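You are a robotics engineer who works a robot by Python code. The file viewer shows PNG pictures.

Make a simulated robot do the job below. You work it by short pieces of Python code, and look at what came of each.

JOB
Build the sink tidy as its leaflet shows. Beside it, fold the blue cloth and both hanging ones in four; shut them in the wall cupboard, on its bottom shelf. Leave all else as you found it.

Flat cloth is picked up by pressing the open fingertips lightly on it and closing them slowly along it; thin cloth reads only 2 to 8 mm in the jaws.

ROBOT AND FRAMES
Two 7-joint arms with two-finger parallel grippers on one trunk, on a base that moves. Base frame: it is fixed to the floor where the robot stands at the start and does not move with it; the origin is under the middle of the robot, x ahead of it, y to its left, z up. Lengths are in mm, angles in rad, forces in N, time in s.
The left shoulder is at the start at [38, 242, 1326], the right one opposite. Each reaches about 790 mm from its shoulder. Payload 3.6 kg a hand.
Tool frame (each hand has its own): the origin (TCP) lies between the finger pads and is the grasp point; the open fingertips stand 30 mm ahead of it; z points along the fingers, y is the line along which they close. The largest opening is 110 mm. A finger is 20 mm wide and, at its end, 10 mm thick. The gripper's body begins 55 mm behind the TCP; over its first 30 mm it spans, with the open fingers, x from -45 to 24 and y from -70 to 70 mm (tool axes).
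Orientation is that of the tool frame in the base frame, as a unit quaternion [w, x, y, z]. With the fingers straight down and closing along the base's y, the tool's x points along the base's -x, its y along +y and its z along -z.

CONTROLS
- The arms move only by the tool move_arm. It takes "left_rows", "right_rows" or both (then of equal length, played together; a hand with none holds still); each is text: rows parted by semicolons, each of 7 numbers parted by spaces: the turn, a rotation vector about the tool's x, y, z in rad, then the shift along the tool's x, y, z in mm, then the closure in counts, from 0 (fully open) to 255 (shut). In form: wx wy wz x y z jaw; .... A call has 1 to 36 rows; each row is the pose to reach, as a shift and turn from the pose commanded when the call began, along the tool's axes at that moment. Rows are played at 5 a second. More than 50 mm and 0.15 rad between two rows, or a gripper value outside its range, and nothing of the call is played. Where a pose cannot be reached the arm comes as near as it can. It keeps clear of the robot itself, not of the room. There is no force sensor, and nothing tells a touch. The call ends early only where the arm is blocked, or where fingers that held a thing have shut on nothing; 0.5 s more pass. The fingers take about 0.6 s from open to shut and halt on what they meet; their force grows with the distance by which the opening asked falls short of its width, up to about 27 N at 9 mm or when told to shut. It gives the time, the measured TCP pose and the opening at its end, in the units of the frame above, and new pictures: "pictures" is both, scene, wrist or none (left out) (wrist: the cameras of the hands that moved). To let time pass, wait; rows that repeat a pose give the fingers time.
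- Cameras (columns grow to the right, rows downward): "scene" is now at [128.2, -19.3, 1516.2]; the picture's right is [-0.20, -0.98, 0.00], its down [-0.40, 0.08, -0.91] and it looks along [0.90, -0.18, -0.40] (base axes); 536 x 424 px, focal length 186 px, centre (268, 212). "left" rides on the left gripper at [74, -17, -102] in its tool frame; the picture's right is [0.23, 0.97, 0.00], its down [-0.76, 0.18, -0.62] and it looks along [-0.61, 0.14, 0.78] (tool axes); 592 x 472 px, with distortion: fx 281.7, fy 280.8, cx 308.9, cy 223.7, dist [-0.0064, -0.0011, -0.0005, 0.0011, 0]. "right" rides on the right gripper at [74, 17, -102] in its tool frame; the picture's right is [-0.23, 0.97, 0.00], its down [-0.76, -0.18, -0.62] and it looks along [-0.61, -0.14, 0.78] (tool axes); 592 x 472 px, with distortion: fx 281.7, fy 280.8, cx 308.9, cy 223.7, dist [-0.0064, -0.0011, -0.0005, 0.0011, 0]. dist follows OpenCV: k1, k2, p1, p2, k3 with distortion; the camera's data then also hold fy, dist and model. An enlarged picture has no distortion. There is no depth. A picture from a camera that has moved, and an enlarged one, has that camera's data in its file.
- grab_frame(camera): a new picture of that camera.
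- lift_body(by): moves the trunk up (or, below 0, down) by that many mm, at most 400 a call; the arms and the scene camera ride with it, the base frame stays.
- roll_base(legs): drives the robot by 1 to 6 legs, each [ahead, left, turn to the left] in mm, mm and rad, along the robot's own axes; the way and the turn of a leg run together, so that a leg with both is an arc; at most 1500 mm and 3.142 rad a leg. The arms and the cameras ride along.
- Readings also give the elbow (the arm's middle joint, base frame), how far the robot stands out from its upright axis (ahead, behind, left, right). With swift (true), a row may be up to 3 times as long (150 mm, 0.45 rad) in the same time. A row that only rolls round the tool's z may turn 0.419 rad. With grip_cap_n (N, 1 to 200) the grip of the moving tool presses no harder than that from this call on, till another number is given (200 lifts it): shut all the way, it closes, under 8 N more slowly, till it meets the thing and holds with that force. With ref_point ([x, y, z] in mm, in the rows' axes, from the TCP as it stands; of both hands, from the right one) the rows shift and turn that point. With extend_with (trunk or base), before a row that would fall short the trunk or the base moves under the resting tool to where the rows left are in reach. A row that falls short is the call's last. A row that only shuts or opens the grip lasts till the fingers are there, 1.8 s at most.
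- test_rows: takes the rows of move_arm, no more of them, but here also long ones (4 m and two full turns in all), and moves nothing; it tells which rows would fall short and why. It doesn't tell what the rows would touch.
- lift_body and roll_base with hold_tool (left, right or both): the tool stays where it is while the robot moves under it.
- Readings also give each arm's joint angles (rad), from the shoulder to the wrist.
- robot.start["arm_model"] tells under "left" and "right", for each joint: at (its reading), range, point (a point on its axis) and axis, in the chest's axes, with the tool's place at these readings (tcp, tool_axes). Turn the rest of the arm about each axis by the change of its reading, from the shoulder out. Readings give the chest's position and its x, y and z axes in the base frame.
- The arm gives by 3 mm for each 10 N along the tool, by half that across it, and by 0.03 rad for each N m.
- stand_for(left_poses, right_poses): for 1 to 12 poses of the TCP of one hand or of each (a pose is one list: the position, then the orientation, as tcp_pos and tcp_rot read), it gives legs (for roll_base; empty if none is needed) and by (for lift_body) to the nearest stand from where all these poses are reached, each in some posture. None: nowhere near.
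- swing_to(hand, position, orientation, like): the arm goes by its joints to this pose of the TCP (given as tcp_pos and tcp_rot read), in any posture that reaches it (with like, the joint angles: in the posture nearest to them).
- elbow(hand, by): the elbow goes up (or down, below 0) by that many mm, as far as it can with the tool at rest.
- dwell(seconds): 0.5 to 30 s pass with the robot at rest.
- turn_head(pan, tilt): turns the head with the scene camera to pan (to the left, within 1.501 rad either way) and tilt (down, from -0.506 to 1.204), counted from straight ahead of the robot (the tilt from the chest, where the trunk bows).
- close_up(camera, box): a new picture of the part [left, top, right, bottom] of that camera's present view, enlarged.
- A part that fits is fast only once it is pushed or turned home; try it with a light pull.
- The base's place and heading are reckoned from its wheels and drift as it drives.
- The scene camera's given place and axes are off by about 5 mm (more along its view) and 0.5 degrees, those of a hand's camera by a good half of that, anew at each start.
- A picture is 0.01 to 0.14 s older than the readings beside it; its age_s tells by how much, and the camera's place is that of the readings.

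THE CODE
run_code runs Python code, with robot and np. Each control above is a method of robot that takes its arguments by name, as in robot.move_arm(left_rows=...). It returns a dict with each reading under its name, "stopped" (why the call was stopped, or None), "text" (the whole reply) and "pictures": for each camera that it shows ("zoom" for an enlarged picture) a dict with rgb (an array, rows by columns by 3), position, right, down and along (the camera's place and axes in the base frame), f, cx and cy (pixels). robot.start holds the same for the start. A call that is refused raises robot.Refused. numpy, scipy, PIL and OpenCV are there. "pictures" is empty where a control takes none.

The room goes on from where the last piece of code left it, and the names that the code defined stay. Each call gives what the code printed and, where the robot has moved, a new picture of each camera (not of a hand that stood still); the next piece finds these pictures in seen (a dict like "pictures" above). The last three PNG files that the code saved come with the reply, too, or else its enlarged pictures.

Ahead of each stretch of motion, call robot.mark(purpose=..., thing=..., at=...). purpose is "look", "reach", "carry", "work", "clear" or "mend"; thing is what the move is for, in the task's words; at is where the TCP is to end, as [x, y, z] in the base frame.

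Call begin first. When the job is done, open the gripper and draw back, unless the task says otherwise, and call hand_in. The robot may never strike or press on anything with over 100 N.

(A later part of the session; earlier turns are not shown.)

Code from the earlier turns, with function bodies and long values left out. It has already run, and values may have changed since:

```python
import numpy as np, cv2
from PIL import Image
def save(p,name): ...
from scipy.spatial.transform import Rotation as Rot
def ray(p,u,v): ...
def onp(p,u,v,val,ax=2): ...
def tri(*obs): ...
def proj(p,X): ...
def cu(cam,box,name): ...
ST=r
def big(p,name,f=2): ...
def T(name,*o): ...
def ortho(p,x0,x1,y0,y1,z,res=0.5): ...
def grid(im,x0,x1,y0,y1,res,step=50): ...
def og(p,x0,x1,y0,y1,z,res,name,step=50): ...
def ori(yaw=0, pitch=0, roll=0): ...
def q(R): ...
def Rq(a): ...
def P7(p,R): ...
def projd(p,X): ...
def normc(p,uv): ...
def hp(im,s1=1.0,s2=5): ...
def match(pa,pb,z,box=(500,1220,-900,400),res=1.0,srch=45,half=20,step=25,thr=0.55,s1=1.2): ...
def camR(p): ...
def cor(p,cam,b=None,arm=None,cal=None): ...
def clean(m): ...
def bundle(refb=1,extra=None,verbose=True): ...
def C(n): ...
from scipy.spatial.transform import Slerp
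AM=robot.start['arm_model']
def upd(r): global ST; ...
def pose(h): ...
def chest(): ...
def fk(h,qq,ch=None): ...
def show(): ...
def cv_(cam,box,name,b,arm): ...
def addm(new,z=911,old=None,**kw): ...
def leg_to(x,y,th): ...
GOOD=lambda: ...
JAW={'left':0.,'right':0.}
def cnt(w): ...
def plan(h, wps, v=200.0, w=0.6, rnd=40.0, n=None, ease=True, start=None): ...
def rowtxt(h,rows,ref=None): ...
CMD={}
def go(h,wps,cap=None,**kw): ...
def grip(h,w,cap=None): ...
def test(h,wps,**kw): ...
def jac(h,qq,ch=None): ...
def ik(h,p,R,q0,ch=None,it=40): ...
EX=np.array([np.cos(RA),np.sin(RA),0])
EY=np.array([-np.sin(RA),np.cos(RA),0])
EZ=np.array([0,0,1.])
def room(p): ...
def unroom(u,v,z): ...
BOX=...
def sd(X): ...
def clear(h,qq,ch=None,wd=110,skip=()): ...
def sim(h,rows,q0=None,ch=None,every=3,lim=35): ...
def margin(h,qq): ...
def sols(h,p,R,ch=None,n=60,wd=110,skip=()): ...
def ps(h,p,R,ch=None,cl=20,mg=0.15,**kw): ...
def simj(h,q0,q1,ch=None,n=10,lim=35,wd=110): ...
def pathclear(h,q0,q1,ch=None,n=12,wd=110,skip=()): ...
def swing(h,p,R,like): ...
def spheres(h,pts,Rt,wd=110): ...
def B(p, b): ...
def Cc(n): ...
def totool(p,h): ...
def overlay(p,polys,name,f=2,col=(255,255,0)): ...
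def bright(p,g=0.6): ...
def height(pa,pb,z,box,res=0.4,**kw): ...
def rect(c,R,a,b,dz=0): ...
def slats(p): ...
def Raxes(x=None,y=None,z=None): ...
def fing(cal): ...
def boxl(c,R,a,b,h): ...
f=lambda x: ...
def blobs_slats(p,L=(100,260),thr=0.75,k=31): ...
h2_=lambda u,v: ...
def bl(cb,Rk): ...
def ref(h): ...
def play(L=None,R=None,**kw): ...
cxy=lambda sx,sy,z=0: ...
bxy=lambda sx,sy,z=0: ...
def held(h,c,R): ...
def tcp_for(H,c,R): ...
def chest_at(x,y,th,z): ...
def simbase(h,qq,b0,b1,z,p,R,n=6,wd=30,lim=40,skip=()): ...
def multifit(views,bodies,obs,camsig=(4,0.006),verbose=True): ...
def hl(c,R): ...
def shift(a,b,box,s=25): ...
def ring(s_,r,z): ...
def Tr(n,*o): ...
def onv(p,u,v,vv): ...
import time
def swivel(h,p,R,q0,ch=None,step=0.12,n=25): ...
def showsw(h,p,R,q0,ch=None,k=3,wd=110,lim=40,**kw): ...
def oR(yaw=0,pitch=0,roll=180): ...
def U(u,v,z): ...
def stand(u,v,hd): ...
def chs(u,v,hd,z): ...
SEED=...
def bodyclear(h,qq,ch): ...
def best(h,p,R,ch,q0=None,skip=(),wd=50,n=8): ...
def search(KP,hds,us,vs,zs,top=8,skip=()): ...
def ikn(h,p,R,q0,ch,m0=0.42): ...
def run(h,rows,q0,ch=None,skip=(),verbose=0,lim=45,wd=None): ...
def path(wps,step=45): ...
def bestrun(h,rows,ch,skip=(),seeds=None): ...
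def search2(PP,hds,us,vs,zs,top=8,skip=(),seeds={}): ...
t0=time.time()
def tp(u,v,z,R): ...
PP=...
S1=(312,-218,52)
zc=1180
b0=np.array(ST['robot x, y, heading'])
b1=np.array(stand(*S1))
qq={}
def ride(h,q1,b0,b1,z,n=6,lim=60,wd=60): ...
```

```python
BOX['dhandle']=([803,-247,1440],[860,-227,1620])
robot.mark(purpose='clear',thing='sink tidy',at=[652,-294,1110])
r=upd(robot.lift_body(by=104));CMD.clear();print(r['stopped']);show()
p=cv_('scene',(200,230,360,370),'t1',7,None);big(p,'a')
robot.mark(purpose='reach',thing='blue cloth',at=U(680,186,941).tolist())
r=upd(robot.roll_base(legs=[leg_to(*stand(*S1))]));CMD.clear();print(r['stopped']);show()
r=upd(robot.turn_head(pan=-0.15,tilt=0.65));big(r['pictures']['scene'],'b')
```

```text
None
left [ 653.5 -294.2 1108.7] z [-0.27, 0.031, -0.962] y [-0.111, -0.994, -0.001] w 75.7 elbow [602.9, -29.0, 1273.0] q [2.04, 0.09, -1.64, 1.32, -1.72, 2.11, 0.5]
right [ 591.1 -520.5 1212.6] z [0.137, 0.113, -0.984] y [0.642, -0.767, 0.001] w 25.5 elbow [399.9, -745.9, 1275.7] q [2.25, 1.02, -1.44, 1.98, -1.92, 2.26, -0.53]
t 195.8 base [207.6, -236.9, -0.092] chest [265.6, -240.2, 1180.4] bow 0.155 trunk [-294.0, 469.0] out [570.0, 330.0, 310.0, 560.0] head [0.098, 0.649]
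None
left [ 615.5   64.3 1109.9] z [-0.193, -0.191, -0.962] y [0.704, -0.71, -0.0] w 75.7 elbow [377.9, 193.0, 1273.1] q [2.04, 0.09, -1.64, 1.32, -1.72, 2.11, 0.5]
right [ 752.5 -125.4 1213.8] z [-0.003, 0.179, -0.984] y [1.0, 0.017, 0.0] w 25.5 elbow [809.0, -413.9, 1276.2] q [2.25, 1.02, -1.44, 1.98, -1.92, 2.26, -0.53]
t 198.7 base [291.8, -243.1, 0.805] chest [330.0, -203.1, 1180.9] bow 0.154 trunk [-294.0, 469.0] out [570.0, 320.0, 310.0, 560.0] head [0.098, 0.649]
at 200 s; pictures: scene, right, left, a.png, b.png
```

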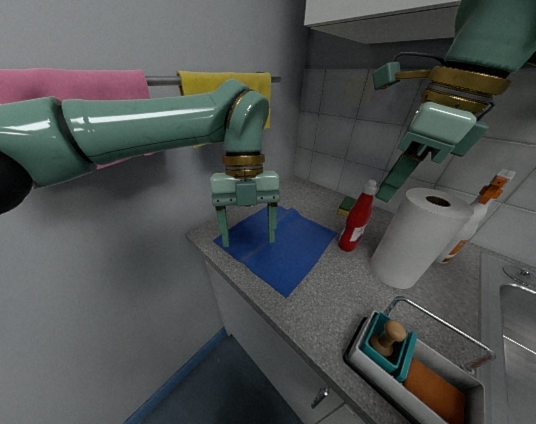

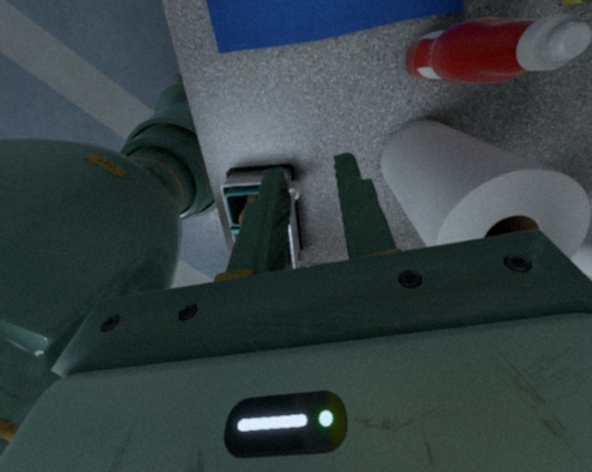

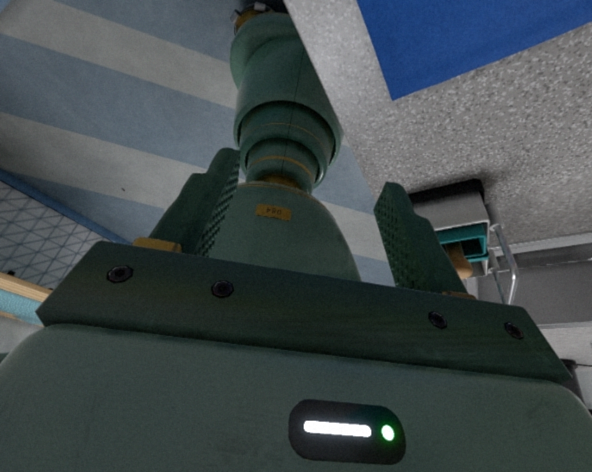

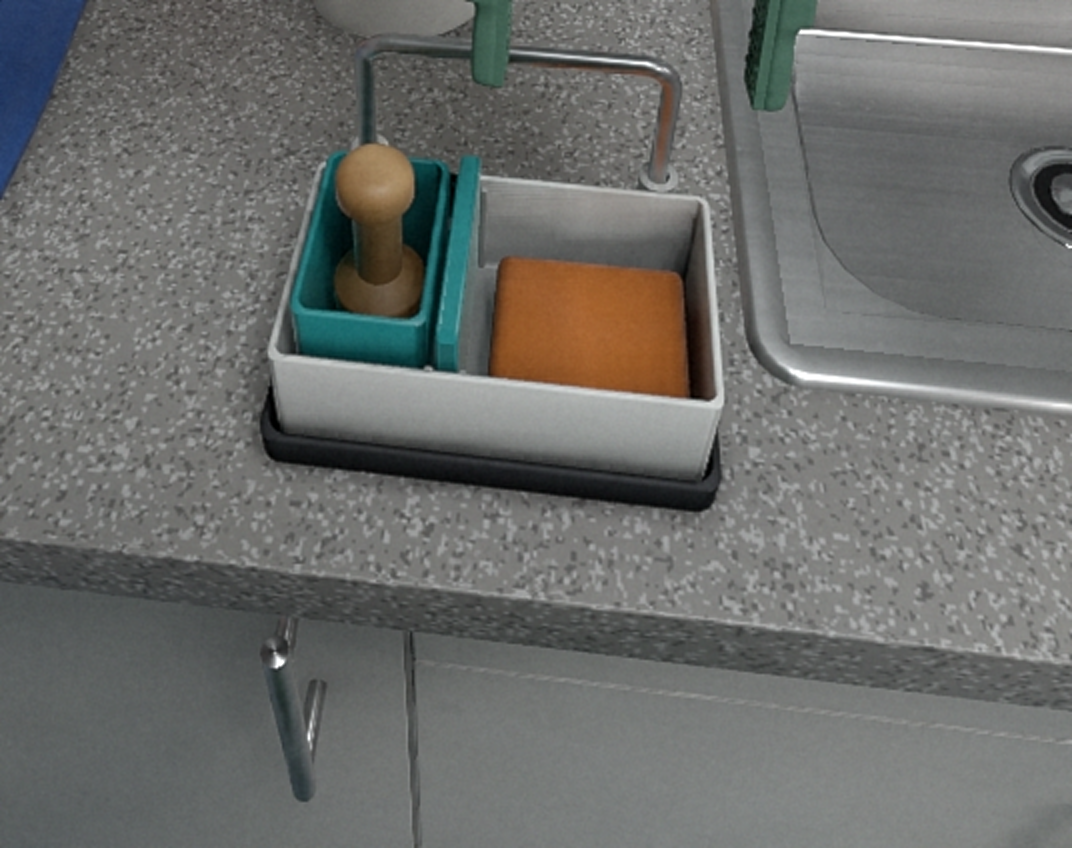

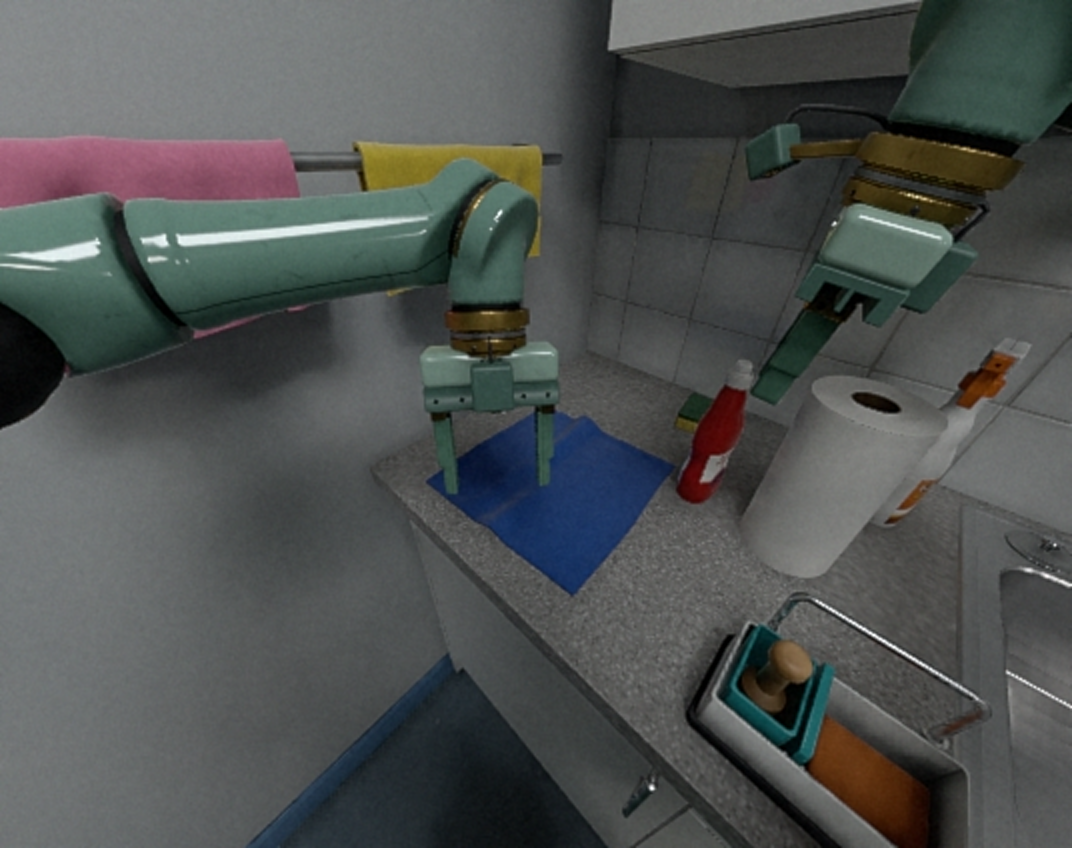

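```python
def oro(p,u0,u1,v0,v1,z,res,name,step=50,g=1.0,marks=()):
    # top-down view in room axes: up = +u, left = +v
    us=np.arange(u1,u0,-res);vs=np.arange(v1,v0,-res);Vv,Uu=np.meshgrid(vs,us)
    P=Uu[...,None]*EX+Vv[...,None]*EY+z*EZ;uv=projd(p,P.reshape(-1,3)).reshape(*Uu.shape,2).astype(np.float32)
    ok=((P-np.array(p['position']))@np.array(p['along']))>0;uv[~ok]=-9
    im=cv2.remap(p['rgb'],uv[...,0],uv[...,1],cv2.INTER_CUBIC);im=np.clip(im*g,0,255).astype(np.uint8);ov=im.copy()
    for u in np.arange(np.ceil(u0/step)*step,u1,step):
        y=int(round((u1-u)/res));cv2.line(ov,(0,y),(im.shape[1],y),(255,255,0),1);cv2.putText(im,'%d'%u,(2,y-2),0,0.45,(255,255,0),1);cv2.putText(ov,'%d'%u,(2,y-2),0,0.45,(255,255,0),1)
    for v in np.arange(np.ceil(v0/step)*step,v1,step):
        x=int(round((v1-v)/res));cv2.line(ov,(x,0),(x,im.shape[0]),(255,255,0),1);cv2.putText(im,'%d'%v,(x+2,12),0,0.45,(255,255,0),1);cv2.putText(ov,'%d'%v,(x+2,12),0,0.45,(255,255,0),1)
    im=cv2.addWeighted(im,0.65,ov,0.35,0)
    for m in marks: cv2.circle(im,(int(round((v1-m[1])/res)),int(round((u1-m[0])/res))),4,(255,0,0),1)
    if name: Image.fromarray(im).save(name+'.png')
    return im
p=cv_('scene',(175,160,415,350),'b2',8,None);big(p,'b')
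im=oro(Cc('b2'),520,1020,-180,450,911,0.6,'a',g=1.4)
```

```text
at 200 s; pictures: b.png, a.png
```

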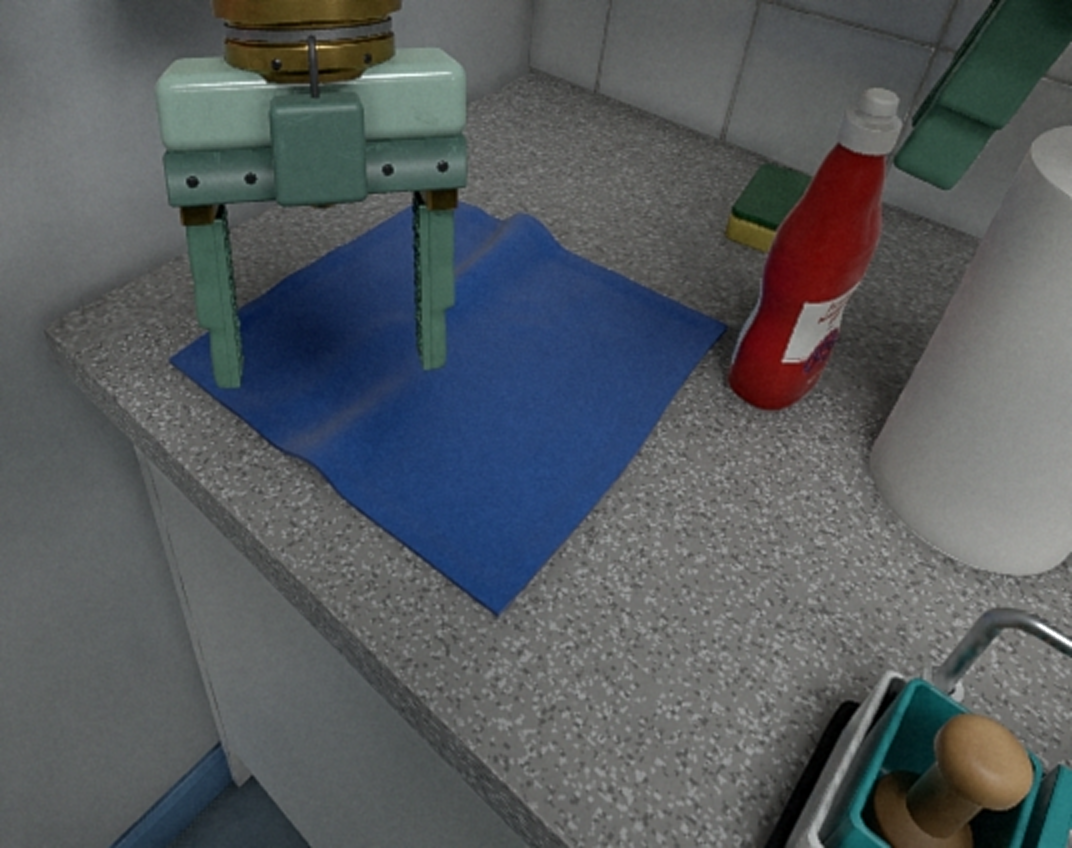

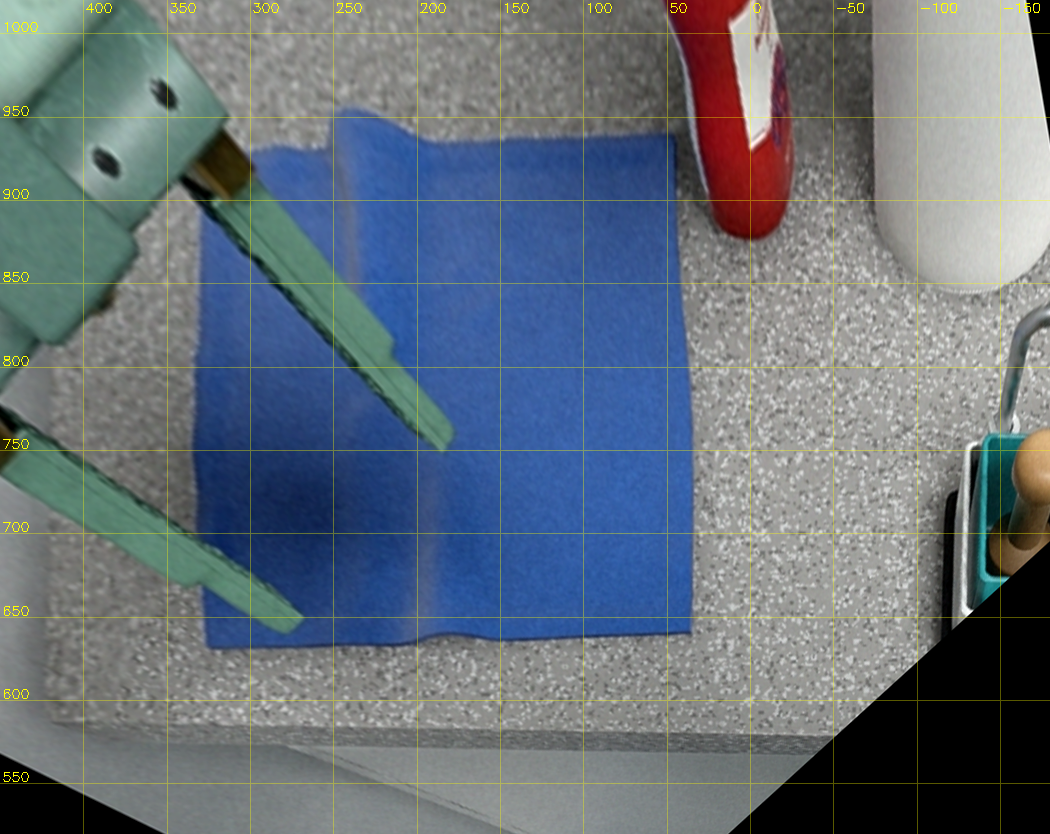

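```python
BOX['wall']=([-900,422,0],[1300,900,2500]);BOX['counter']=([580,-2000,0],[1200,430,912])
def cur(h): return (*ref(h),)
RL0=oR(-1,0);RR0=oR(-1,8)
PL=path([cur('left'),tp(678,183,985,RL0),tp(678,183,911,RL0),tp(660,160,1075,RL0),tp(600,-35,1065,RL0),tp(600,60,1010,RL0),tp(600,100,916,RL0)])
PR=path([cur('right'),tp(820,130,1150,oR(30,8)),tp(878,191,985,RR0),tp(878,191,911,RR0),tp(860,168,1075,RR0),tp(800,-35,1065,oR(0,18)),tp(800,60,1010,oR(0,18)),tp(800,100,916,oR(0,18))])
b,QL=run('left',PL,ST['left_joint angles'],verbose=2);print(b)
b,QR=run('right',PR,ST['right_joint angles'],verbose=2);print(b)
```

```text
l 0 [ 607.  120. 1110.] el [ 360.  226. 1273.] [2.04, 0.09, -1.64, 1.31, -1.72, 2.11, 0.5] {}
l 2 [ 636.  145. 1072.] el [ 375.  218. 1259.] [2.0, 0.03, -1.72, 1.23, -1.79, 2.0, 0.13] {}
l 4 [ 664.  170. 1034.] el [ 387.  216. 1230.] [1.9, -0.0, -1.7, 1.15, -1.93, 1.91, -0.22] {}
l 6 [678. 183. 978.] el [ 391.  218. 1178.] [1.73, -0.01, -1.61, 1.11, -2.14, 1.86, -0.39] {}
l 8 [674. 177. 982.] el [ 387.  221. 1171.] [1.7, 0.01, -1.55, 1.15, -2.22, 1.92, -0.39] {}
l 10 [ 664.  166. 1064.] el [ 382.  222. 1221.] [1.86, 0.02, -1.51, 1.2, -2.16, 2.06, -0.41] {}
l 12 [ 648.  121. 1103.] el [ 380.  219. 1244.] [1.93, 0.02, -1.46, 1.34, -2.14, 2.14, -0.31] {}
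l 14 [ 624.   43. 1099.] el [ 387.  207. 1258.] [1.98, -0.02, -1.48, 1.55, -2.0, 2.03, 0.01] {}
l 16 [ 600.  -35. 1095.] el [ 405.  178. 1277.] [2.05, -0.12, -1.5, 1.68, -1.86, 1.9, 0.3] {}
l 18 [ 600.   28. 1058.] el [ 379.  214. 1260.] [1.99, 0.02, -1.6, 1.72, -1.88, 1.82, 0.21] {}
l 20 [ 600.   73. 1009.] el [ 363.  236. 1231.] [1.9, 0.1, -1.69, 1.72, -1.94, 1.73, 0.15] {'pink': (44, 'upper')}
l 22 [600. 100. 946.] el [ 357.  246. 1193.] [1.79, 0.13, -1.78, 1.68, -2.01, 1.63, 0.14] {'pink': (35, 'upper')}
(35, 'pink:upper', 22)
r 0 [ 761.  -57. 1214.] el [ 843. -340. 1276.] [2.25, 1.02, -1.44, 1.97, -1.92, 2.25, -0.53] {'cupboard': (35, 'fore'), 'dhandle': (44, 'fore')}
r 2 [ 779.    5. 1202.] el [ 842. -285. 1282.] [2.18, 0.85, -1.48, 1.8, -2.04, 2.22, -0.17] {'cupboard': (34, 'fore')}
r 4 [ 798.   66. 1191.] el [ 830. -226. 1284.] [2.13, 0.66, -1.51, 1.56, -2.15, 2.22, 0.12] {'cupboard': (34, 'fore')}
r 6 [ 816.  128. 1180.] el [ 803. -162. 1284.] [2.09, 0.44, -1.56, 1.22, -2.25, 2.24, 0.35] {'cupboard': (30, 'fore')}
r 8 [ 839.  153. 1114.] el [ 802. -138. 1244.] [1.94, 0.39, -1.54, 1.11, -2.32, 2.14, 0.56] {}
r 10 [ 862.  178. 1048.] el [ 786. -107. 1205.] [1.81, 0.28, -1.52, 0.89, -2.37, 2.03, 0.72] {'roll': (27, 'upper')}
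r 12 [874. 191. 978.] el [ 768.  -87. 1166.] [1.68, 0.2, -1.49, 0.7, -2.4, 1.89, 0.81] {'roll': (23, 'upper')}
r 14 [869. 185. 982.] el [ 777.  -96. 1167.] [1.68, 0.24, -1.49, 0.79, -2.4, 1.91, 0.84] {'roll': (13, 'upper'), 'bneck': (42, 'fore')}
r 16 [ 860.  174. 1064.] el [ 786. -109. 1214.] [1.84, 0.29, -1.53, 0.89, -2.38, 2.09, 0.79] {'roll': (34, 'upper')}
r 18 [ 843.  127. 1102.] el [ 815. -157. 1237.] [1.92, 0.46, -1.54, 1.25, -2.39, 2.2, 0.9] {'roll': (42, 'upper')}
r 20 [ 817.   46. 1098.] el [ 845. -229. 1234.] [1.94, 0.71, -1.53, 1.74, -2.43, 2.27, 1.08] {'bA': (44, 'finger')}
r 22 [ 791.  -35. 1094.] el [ 855. -294. 1235.] [1.99, 0.92, -1.55, 2.12, -2.45, 2.33, 1.2] {}
r 24 [ 791.   28. 1057.] el [ 848. -237. 1226.] [1.92, 0.74, -1.63, 1.94, -2.44, 2.17, 1.3] {'roll': (41, 'fore')}
r 26 [ 791.   73. 1007.] el [ 838. -196. 1204.] [1.83, 0.61, -1.68, 1.77, -2.45, 2.03, 1.37] {'roll': (11, 'fore')}
r 27 [791.  87. 976.] el [ 834. -182. 1192.] [1.79, 0.57, -1.73, 1.72, -2.44, 1.93, 1.42] {'roll': (-2, 'fore')}
r 28 [791. 100. 945.] el [ 827. -169. 1176.] [1.74, 0.52, -1.75, 1.64, -2.45, 1.86, 1.46] {'roll': (-15, 'upper')}
(-15, 'roll:upper', 28)
at 200 s; pictures: none, as the robot has not moved
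```

```python
def raised(h,dz):
    sw=swivel(h,*pose(h),ST[h+'_joint angles'],step=0.04,n=40);z0=ST[h+'_elbow'][2]
    return min(sw,key=lambda x:abs(jac(h,x)[0][3][2]-(z0+dz)))
PR=path([cur('right'),tp(810,120,1130,oR(30,8)),tp(878,191,985,RR0),tp(878,191,911,RR0),tp(860,168,1075,RR0),tp(800,-35,1065,oR(0,15)),tp(800,60,1010,oR(0,15)),tp(800,100,916,oR(0,15))])
for dz in(50,70):
    b,QR=run('right',PR,raised('right',dz),verbose=3);print(dz,b)
```

```text
r 0 [ 761.  -57. 1214.] el [ 823. -362. 1317.] [2.58, 1.0, -1.85, 1.97, -1.67, 2.0, -0.47] {'cupboard': (32, 'fore'), 'dhandle': (27, 'fore')}
r 3 [ 784.   31. 1187.] el [ 820. -279. 1329.] [2.42, 0.75, -1.88, 1.74, -1.76, 1.89, 0.12] {'cupboard': (35, 'upper')}
r 6 [ 806.  118. 1160.] el [ 795. -183. 1323.] [2.28, 0.46, -1.91, 1.35, -1.81, 1.89, 0.57] {}
r 9 [ 857.  173. 1051.] el [ 783. -116. 1251.] [2.0, 0.29, -1.95, 0.96, -1.87, 1.76, 0.85] {}
r 12 [874. 191. 941.] el [ 762.  -81. 1177.] [1.76, 0.17, -1.94, 0.68, -1.88, 1.61, 0.93] {'roll': (34, 'upper')}
r 15 [ 860.  174. 1064.] el [ 776. -109. 1256.] [2.02, 0.26, -1.96, 0.89, -1.87, 1.82, 0.92] {}
r 18 [ 830.   87. 1100.] el [ 816. -201. 1299.] [2.21, 0.56, -1.96, 1.5, -1.92, 1.84, 1.18] {}
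r 21 [ 792.  -35. 1094.] el [ 836. -308. 1301.] [2.38, 0.88, -2.01, 2.1, -2.03, 1.9, 1.4] {}
r 24 [ 792.   60. 1039.] el [ 828. -211. 1278.] [2.14, 0.61, -1.98, 1.8, -2.05, 1.75, 1.47] {}
r 27 [792. 100. 945.] el [ 821. -163. 1221.] [1.92, 0.48, -2.0, 1.62, -2.13, 1.59, 1.56] {'roll': (19, 'fore')}
50 (19, 'roll:fore', 27)
r 0 [ 761.  -57. 1214.] el [ 810. -369. 1337.] [2.72, 0.97, -2.04, 1.97, -1.57, 1.89, -0.47] {'cupboard': (31, 'fore'), 'dhandle': (18, 'fore'), 'lim': (39, '')}
r 3 [ 784.   31. 1187.] el [ 812. -282. 1343.] [2.49, 0.73, -1.98, 1.74, -1.67, 1.81, 0.13] {'cupboard': (26, 'upper'), 'dhandle': (35, 'fore')}
r 6 [ 806.  118. 1160.] el [ 788. -185. 1336.] [2.33, 0.44, -2.01, 1.35, -1.71, 1.82, 0.58] {}
r 9 [ 857.  173. 1051.] el [ 778. -114. 1262.] [2.04, 0.27, -2.05, 0.96, -1.75, 1.7, 0.86] {}
r 12 [874. 191. 941.] el [ 760.  -79. 1185.] [1.79, 0.15, -2.05, 0.68, -1.75, 1.56, 0.94] {'roll': (40, 'upper')}
r 15 [ 860.  174. 1064.] el [ 771. -108. 1266.] [2.06, 0.24, -2.07, 0.89, -1.74, 1.76, 0.93] {}
r 18 [ 830.   87. 1100.] el [ 807. -201. 1316.] [2.28, 0.53, -2.08, 1.5, -1.8, 1.75, 1.2] {}
r 21 [ 792.  -35. 1094.] el [ 826. -309. 1322.] [2.48, 0.84, -2.14, 2.1, -1.93, 1.78, 1.44] {'cupboard': (43, 'upper')}
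r 24 [ 792.   60. 1039.] el [ 819. -209. 1298.] [2.23, 0.58, -2.1, 1.8, -1.94, 1.64, 1.51] {}
r 27 [792. 100. 945.] el [ 814. -157. 1241.] [1.99, 0.45, -2.12, 1.62, -2.02, 1.49, 1.61] {'roll': (36, 'fore')}
70 (18, 'dhandle:fore', 0)
at 200 s; pictures: none, as the robot has not moved
```

```python
def go2(Lw,Rw,v=180,w=0.6,rnd=40,cap=None,dry=False,verbose=3,**kw):
    a=plan('left',Lw,start=(*ref('left'),JAW['left']),v=v,w=w,rnd=rnd);b=plan('right',Rw,start=(*ref('right'),JAW['right']),v=v,w=w,rnd=rnd);n=max(len(a),len(b))
    a=plan('left',Lw,start=(*ref('left'),JAW['left']),v=v,w=w,rnd=rnd,n=n);b=plan('right',Rw,start=(*ref('right'),JAW['right']),v=v,w=w,rnd=rnd,n=n)
    if dry:
        print(run('left',a,ST['left_joint angles'],verbose=verbose)[0]);print(run('right',b,ST['right_joint angles'],verbose=verbose)[0]);return a,b
    return play(L=a,R=b,**({} if cap is None else {'grip_cap_n':cap}),**kw)
def showr():
    for h in('left','right'): print(h,room(pose(h)[0]).round(1),'d',(pose(h)[0]-ref(h)[0]).round(1),'w',ST[h+'_gripper_width'],'el',room(np.array(ST[h+'_elbow'])).round(),np.round(ST[h+'_joint angles'],2).tolist())
robot.mark(purpose='reach',thing='blue cloth',at=U(678,183,941).tolist())
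go2([(*tp(678,183,1000,RL0),52)],[(*tp(810,120,1135,oR(30,8)),45),(*tp(876,191,1005,RR0),52)],v=200,w=0.7)
r=upd(robot.elbow(hand='right',by=42));showr()
pL1=cv_('left',(0,0,592,300),'bl1',8,None);pR1=cv_('right',(0,0,592,300),'br1',8,None)
a=oro(Cc('bl1'),560,800,0,400,912,0.5,None,g=1.2);b=oro(Cc('br1'),760,1000,0,400,912,0.5,None,g=1.2);Image.fromarray(np.vstack([b,a])).save('a.png')
```

```text
left [ 677.5  183.6 1029.7] d [-0.5  0.6 -0.3] w 52.8 el [ 390.  210. 1237.] [1.94, -0.02, -1.78, 1.1, -1.84, 1.8, -0.39]
right [ 871.8  192.3 1034.9] d [0.  1.2 0.2] w 50.6 el [ 757.  -83. 1236.] [1.96, 0.15, -2.05, 0.69, -1.76, 1.75, 0.84]
at 205 s; pictures: scene, right, left, a.png
```

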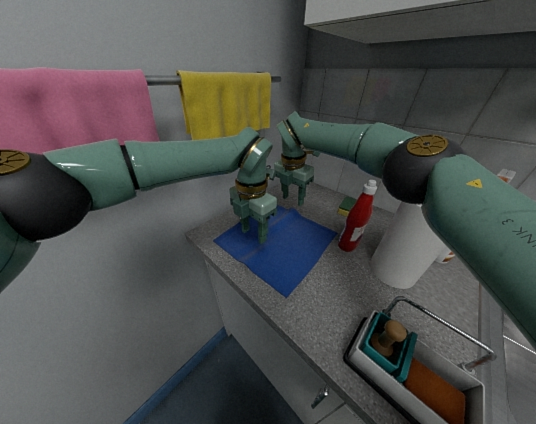

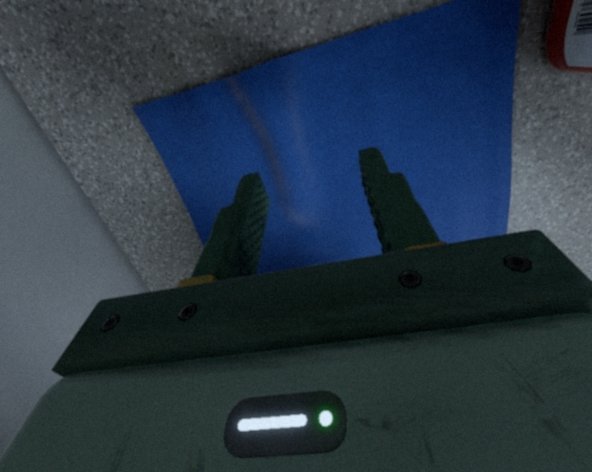

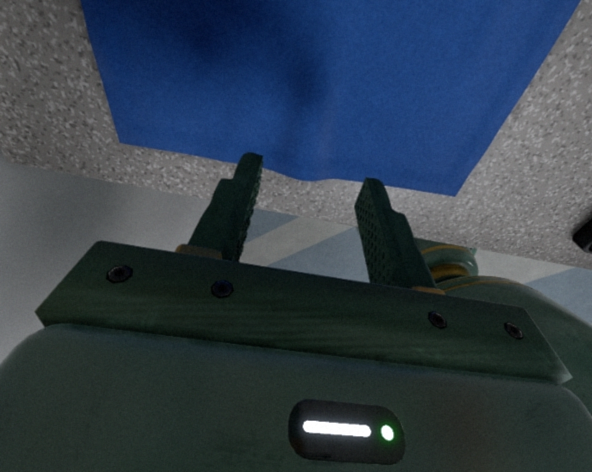

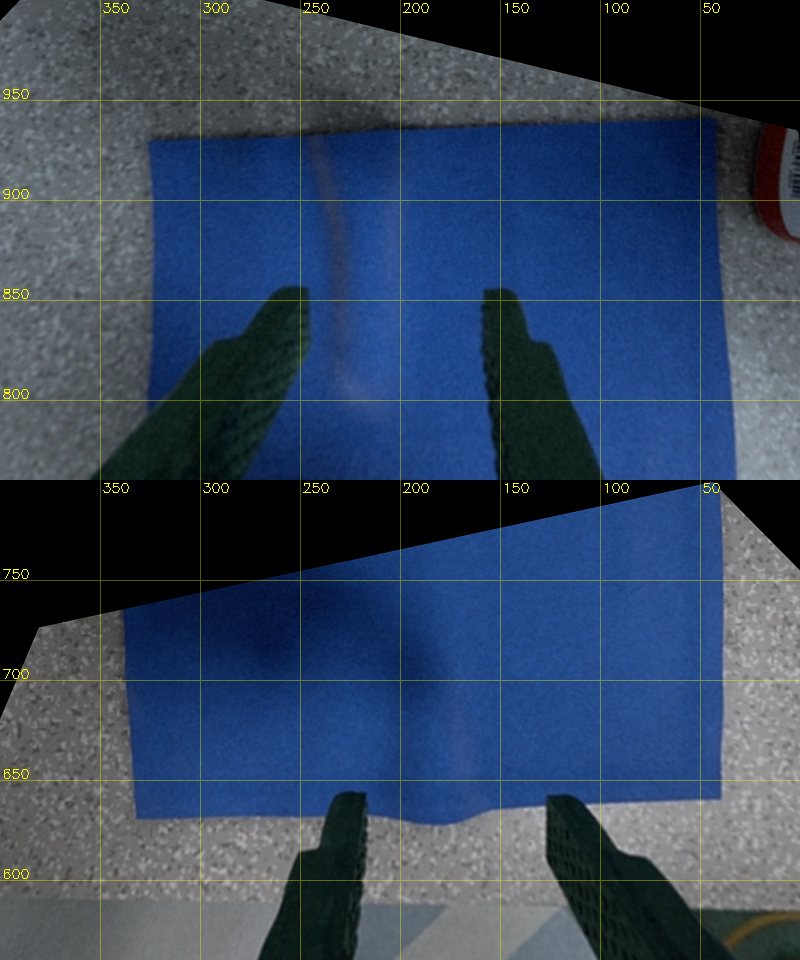

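```python
go2([(*tp(675,187,935,RL0),52)],[(*tp(880,186,938,RR0),52)],v=120);showr()
pL2=cv_('left',(0,0,592,300),'bl2',8,None);pR2=cv_('right',(0,0,592,300),'br2',8,None)
def hpar(n1,n2,u0,u1,v0,v1,zs=np.arange(900,920,0.5),res=0.5):
    o=[]
    for z in zs:
        ims=[]
        for n in(n1,n2):
            p=Cc(n) if isinstance(n,str) else n;us=np.arange(u1,u0,-res);vs=np.arange(v1,v0,-res);Vv,Uu=np.meshgrid(vs,us)
            uv=projd(p,(Uu[...,None]*EX+Vv[...,None]*EY+z*EZ).reshape(-1,3)).reshape(*Uu.shape,2).astype('f4')
            g=cv2.remap(p['rgb'].astype('f4').mean(2),uv[...,0],uv[...,1],cv2.INTER_LINEAR);ims.append(cv2.GaussianBlur(g,(0,0),1)-cv2.GaussianBlur(g,(0,0),8))
        c=cv2.matchTemplate(ims[0],ims[1][3:-3,3:-3],cv2.TM_CCOEFF_NORMED);o.append((c[3,3],c.max()))
    o=np.array(o);print('z0',zs[o[:,0].argmax()],o[:,0].max().round(2),'zfree',zs[o[:,1].argmax()],o[:,1].max().round(2))
hpar('bl1','bl2',595,650,-20,35);hpar('bl1','bl2',592,630,260,340);hpar('br1','br2',935,975,230,320);hpar('br1','br2',938,965,110,200)
```

```text
left [674.1 188.1 965. ] d [-0.8  1.1  0. ] w 52.8 el [ 390.  217. 1200.] [1.82, -0.01, -1.81, 1.12, -1.88, 1.68, -0.32]
right [875.4 187.1 968.1] d [-0.3  1.1  0.4] w 50.6 el [ 767.  -86. 1202.] [1.84, 0.18, -2.03, 0.74, -1.78, 1.62, 0.93]
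z0 906.5 0.88 zfree 908.5 0.96
z0 910.0 0.92 zfree 910.0 0.92
z0 904.5 0.94 zfree 904.5 0.94
z0 900.0 0.54 zfree 900.0 0.55
at 207 s; pictures: scene, right, left, 370_zoom.png, 371_zoom.png
```

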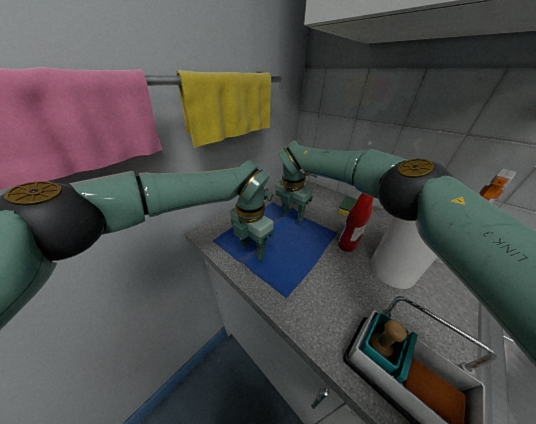

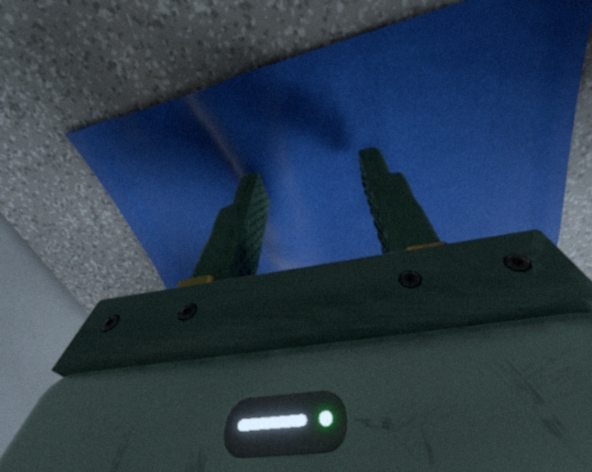

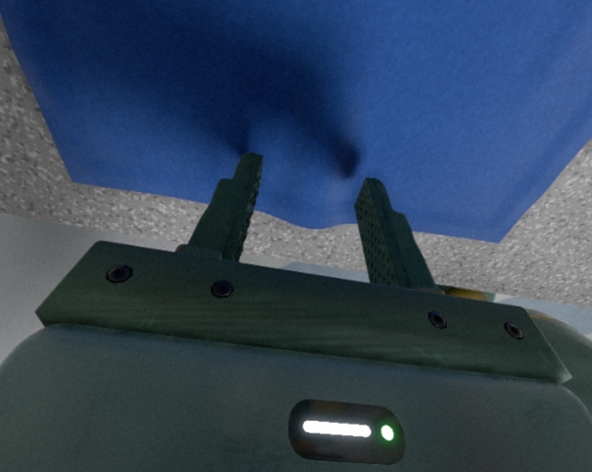

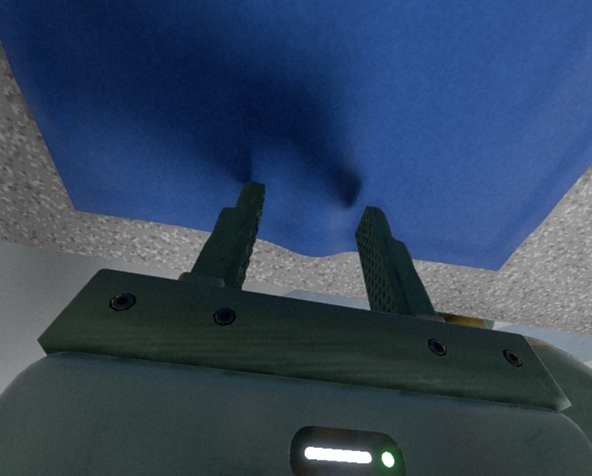

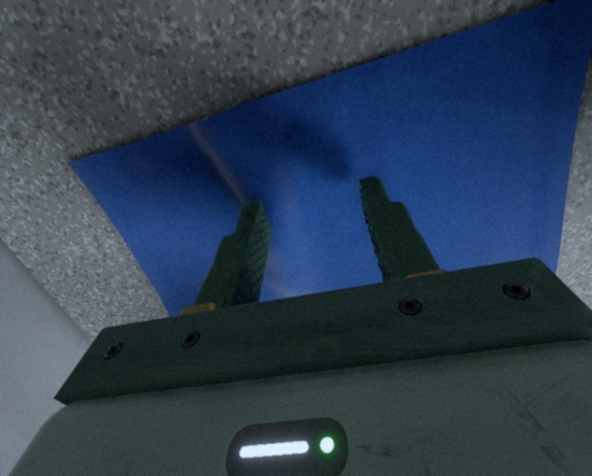

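```python
def hscale(n1,n2,u0,u1,v0,v1,zs=np.arange(896,922,1.),res=0.6):
    o=[]
    for z in zs:
        ims=[];M=None
        for n in(n1,n2):
            p=Cc(n) if isinstance(n,str) else n;us=np.arange(u1,u0,-res);vs=np.arange(v1,v0,-res);Vv,Uu=np.meshgrid(vs,us)
            uv=projd(p,(Uu[...,None]*EX+Vv[...,None]*EY+z*EZ).reshape(-1,3)).reshape(*Uu.shape,2).astype('f4')
            I=cv2.remap(p['rgb'].astype('f4'),uv[...,0],uv[...,1],cv2.INTER_LINEAR);g=I.mean(2);Ib=cv2.GaussianBlur(I,(0,0),2)
            m=(Ib.max(2)>30)&((Ib.max(2)-Ib.min(2))<0.22*Ib.max(2))&(g>0);m=cv2.erode(m.astype('u1'),np.ones((15,15)))
            M=m if M is None else M&m;ims.append(cv2.GaussianBlur(g,(0,0),1)-cv2.GaussianBlur(g,(0,0),5))
        c=cv2.matchTemplate(ims[0]*M,(ims[1]*M)[6:-6,6:-6],cv2.TM_CCOEFF_NORMED);o.append((c[6,6],cv2.resize(c,None,fx=4,fy=4,interpolation=cv2.INTER_CUBIC).max()))
    o=np.array(o);print('z0',zs[o[:,0].argmax()],o[:,0].max().round(2),'zfree',zs[o[:,1].argmax()],o[:,1].max().round(2),M.mean().round(2))
hscale('br1','br2',800,1000,0,410);hscale('bl1','bl2',592,760,-40,410)
for c,(a,b) in {'C':((136,131),(68,159))}.items(): pass
im=np.vstack([oro(Cc(n),800,1010,0,420,905,0.5,None,g=1.5) for n in('br1','br2')]);Image.fromarray(im).save('a.png')
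```

```text
z0 904.0 0.94 zfree 905.0 0.95 0.19
z0 908.0 0.83 zfree 907.0 0.94 0.21
at 207 s; pictures: a.png
```

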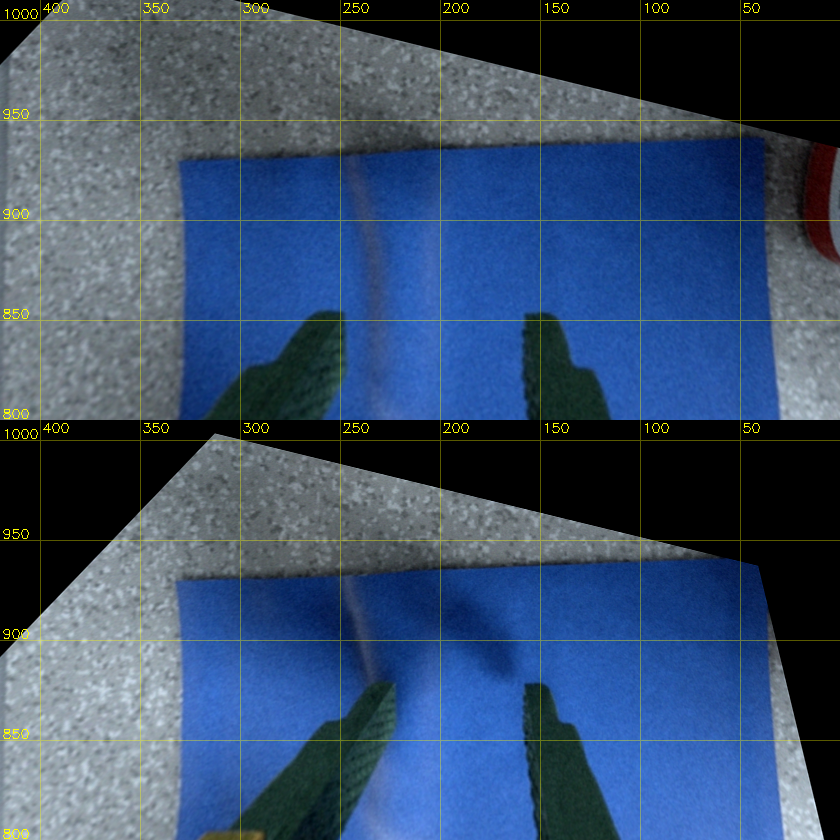

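```python
robot.mark(purpose='reach',thing='blue cloth',at=U(675,186,940).tolist())
go2([(*tp(675.5,186,910,RL0),52)],[(*tp(880,185.5,907.5,RR0),52)],v=50);showr()
def closeslow(hs,n=6,cap=200,dz=0):
    a={}
    for h in hs:
        p,R=ref(h);a['L' if h=='left' else 'R']=[(p+[0,0,dz*(i/n)**2],R,JAW[h]+(255-JAW[h])*i/n) for i in range(1,n+1)]
    return play(**a,grip_cap_n=cap)
closeslow(['left','right']);showr()
p=cv_('scene',(200,170,350,305),'b3',8,None);big(p,'a')
```

```text
off left [-1.2  0.9  4.2] 0.004
off right [-0.5  1.2  3.7] 0.007
left [674.2 186.8 944.2] d [-1.2  0.9  4.2] w 52.8 el [ 392.  217. 1187.] [1.78, -0.01, -1.82, 1.11, -1.9, 1.64, -0.3]
right [875.2 186.7 940.9] d [-0.5  1.2  3.7] w 50.6 el [ 766.  -84. 1185.] [1.79, 0.18, -2.03, 0.72, -1.79, 1.57, 0.96]
off left [-1.1  0.2  4.4] 0.006
off right [-0.7  1.   4.1] 0.005
left [674.4 186.1 944.4] d [-1.1  0.2  4.4] w 8.4 el [ 391.  218. 1187.] [1.78, -0.01, -1.82, 1.12, -1.9, 1.63, -0.3]
right [875.  186.5 941.3] d [-0.7  1.   4.1] w 7.0 el [ 767.  -85. 1186.] [1.79, 0.18, -2.02, 0.72, -1.79, 1.56, 0.96]
at 215 s; pictures: scene, right, left, a.png
```

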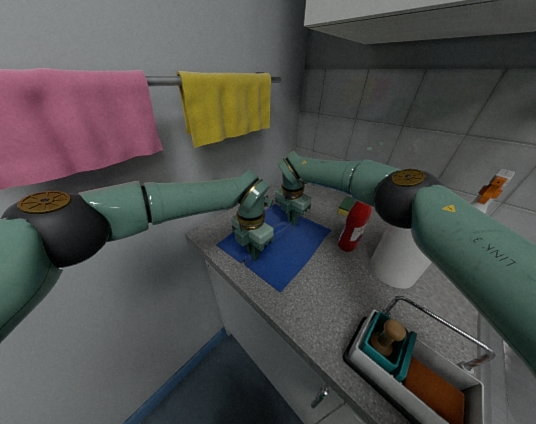

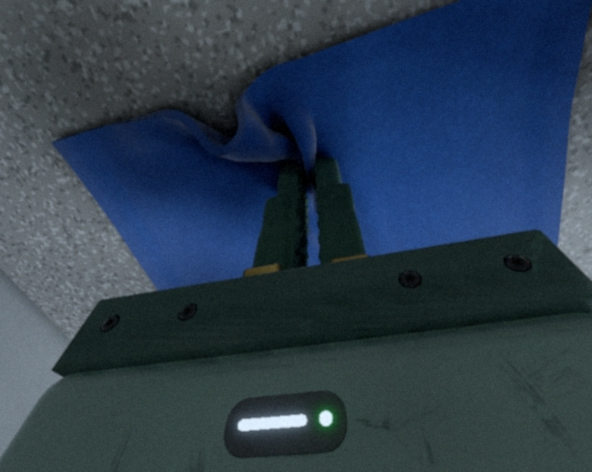

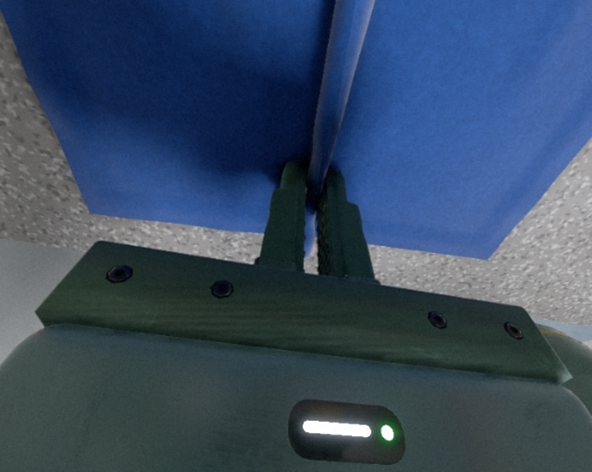

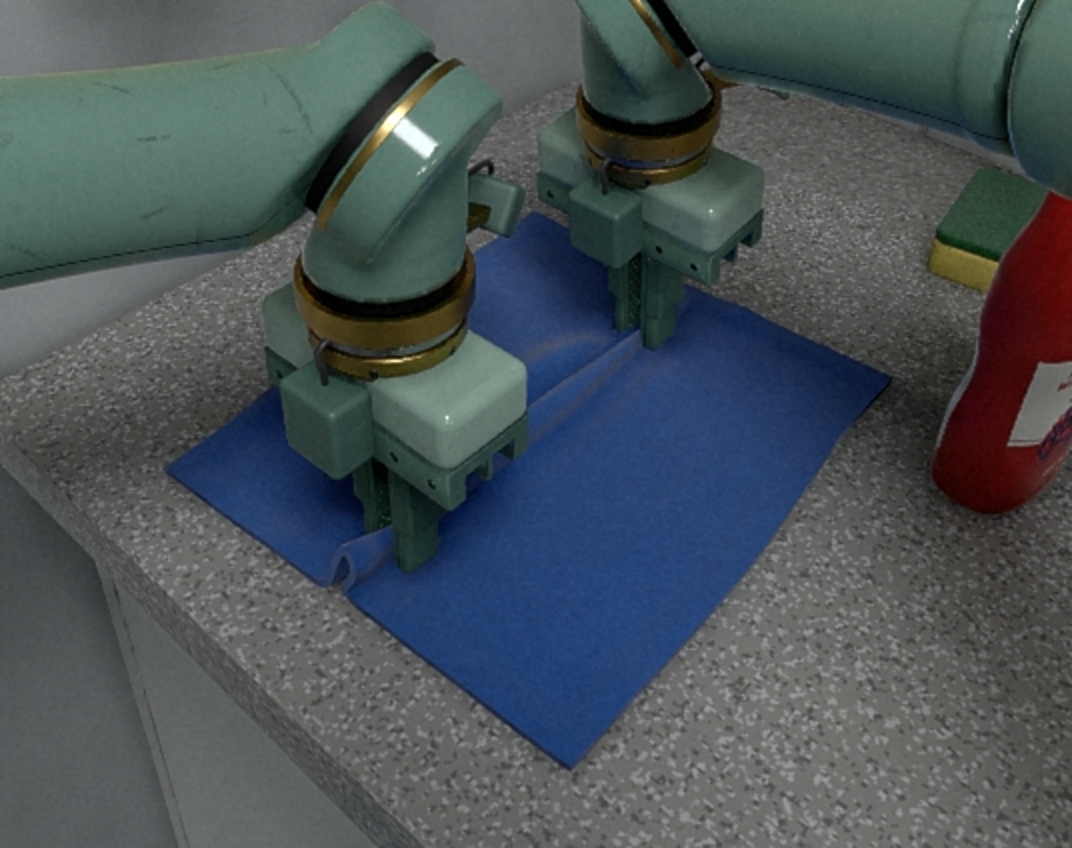

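```python
pL2=cv_('left',(0,0,592,300),'bl3',8,None);pR2=cv_('right',(0,0,592,300),'br3',8,None)
a=oro(Cc('bl3'),560,780,0,400,913,0.5,None,g=1.2);b=oro(Cc('br3'),780,1000,0,400,909,0.5,None,g=1.5);Image.fromarray(np.vstack([b,a])).save('a.png')
```

```text
at 215 s; pictures: a.png
```

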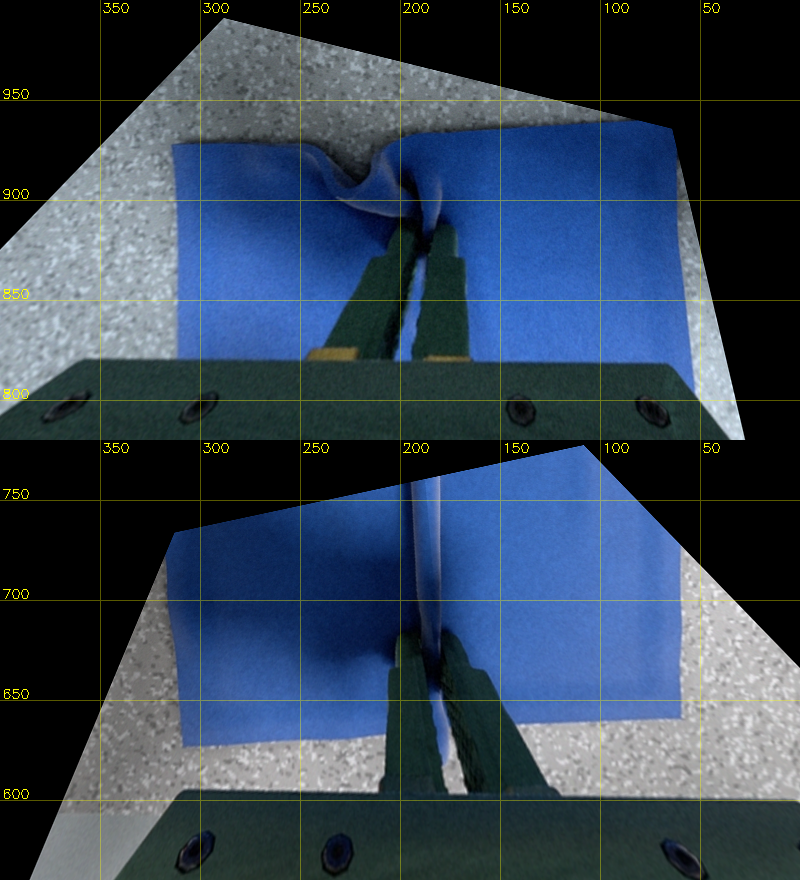

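```python
RR1=oR(-1,12)
Lw=[(*tp(668,178,990,RL0),None),(*tp(650,140,1056,RL0),None),(*tp(600,10,1058,RL0),None),(*tp(589,-62,1054,RL0),None)]
Rw=[(*tp(871,178,987,RR0),None),(*tp(852,140,1053,RR0),None),(*tp(801,10,1056,RR1),None),(*tp(790,-62,1052,RR1),None)]
a,b=go2(Lw,Rw,v=130,dry=True)
print([round(np.linalg.norm((x[0]+30*x[1].apply([0,0,1]))-(y[0]+30*y[1].apply([0,0,1])))) for x,y in zip(a,b)])
```

```text
l 0 [675. 185. 946.] el [ 390.  217. 1179.] [1.74, -0.01, -1.76, 1.1, -1.98, 1.69, -0.32] {}
l 3 [ 668.  176. 1012.] el [ 382.  222. 1210.] [1.84, 0.02, -1.67, 1.18, -2.02, 1.85, -0.34] {}
l 6 [ 652.  143. 1073.] el [ 374.  222. 1247.] [1.95, 0.04, -1.61, 1.31, -1.98, 1.95, -0.28] {}
l 9 [ 627.   80. 1087.] el [ 374.  219. 1255.] [1.97, 0.04, -1.54, 1.52, -1.98, 1.98, -0.07] {}
l 12 [ 602.   10. 1087.] el [ 384.  200. 1278.] [2.05, -0.02, -1.56, 1.68, -1.84, 1.86, 0.2] {}
l 15 [ 590.  -56. 1084.] el [ 404.  164. 1299.] [2.13, -0.15, -1.57, 1.73, -1.72, 1.74, 0.41] {'self': (44, ''), 'lim': (41, '')}
l 16 [ 589.  -62. 1084.] el [ 405.  159. 1303.] [2.15, -0.16, -1.58, 1.73, -1.69, 1.72, 0.43] {'self': (40, ''), 'lim': (38, '')}
(38, 'lim:', 16)
r 0 [875. 185. 943.] el [ 766.  -86. 1187.] [1.79, 0.18, -2.03, 0.72, -1.79, 1.57, 0.96] {'roll': (34, 'upper'), 'bneck': (43, 'fore')}
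r 3 [ 867.  176. 1009.] el [ 776. -104. 1232.] [1.94, 0.24, -2.03, 0.87, -1.79, 1.67, 0.98] {}
r 6 [ 850.  143. 1070.] el [ 792. -144. 1279.] [2.11, 0.37, -2.03, 1.14, -1.79, 1.75, 1.05] {}
r 9 [ 823.   80. 1084.] el [ 815. -206. 1302.] [2.24, 0.56, -2.04, 1.55, -1.84, 1.75, 1.25] {}
r 12 [ 797.   10. 1085.] el [ 827. -267. 1310.] [2.34, 0.74, -2.06, 1.91, -1.91, 1.77, 1.41] {}
r 15 [ 785.  -56. 1082.] el [ 833. -329. 1302.] [2.44, 0.93, -2.1, 2.16, -1.95, 1.81, 1.45] {}
r 16 [ 784.  -62. 1081.] el [ 834. -335. 1301.] [2.45, 0.95, -2.11, 2.18, -1.96, 1.82, 1.45] {'roll': (44, 'cam')}
(34, 'roll:upper', 0)
[204, 204, 204, 203, 203, 202, 202, 202, 202, 201, 201, 201, 201, 201, 201, 201, 201]
at 215 s; pictures: none, as the robot has not moved
```

```python
robot.mark(purpose='work',thing='blue cloth',at=U(589,-62,1084).tolist())
go2(Lw,Rw,v=130);showr()
p=cv_('scene',(190,130,450,380),'b4',8,None);big(p,'a')
```

```text
left [ 588.7  -61.4 1084.3] d [-0.3  0.6  0.3] w 7.5 el [ 411.  168. 1279.] [2.06, -0.16, -1.51, 1.74, -1.83, 1.85, 0.41]
right [ 783.   -61.3 1082.1] d [-0.7  0.7  0.8] w 7.0 el [ 834. -335. 1302.] [2.46, 0.95, -2.11, 2.19, -1.95, 1.81, 1.45]
at 219 s; pictures: scene, right, left, a.png
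```

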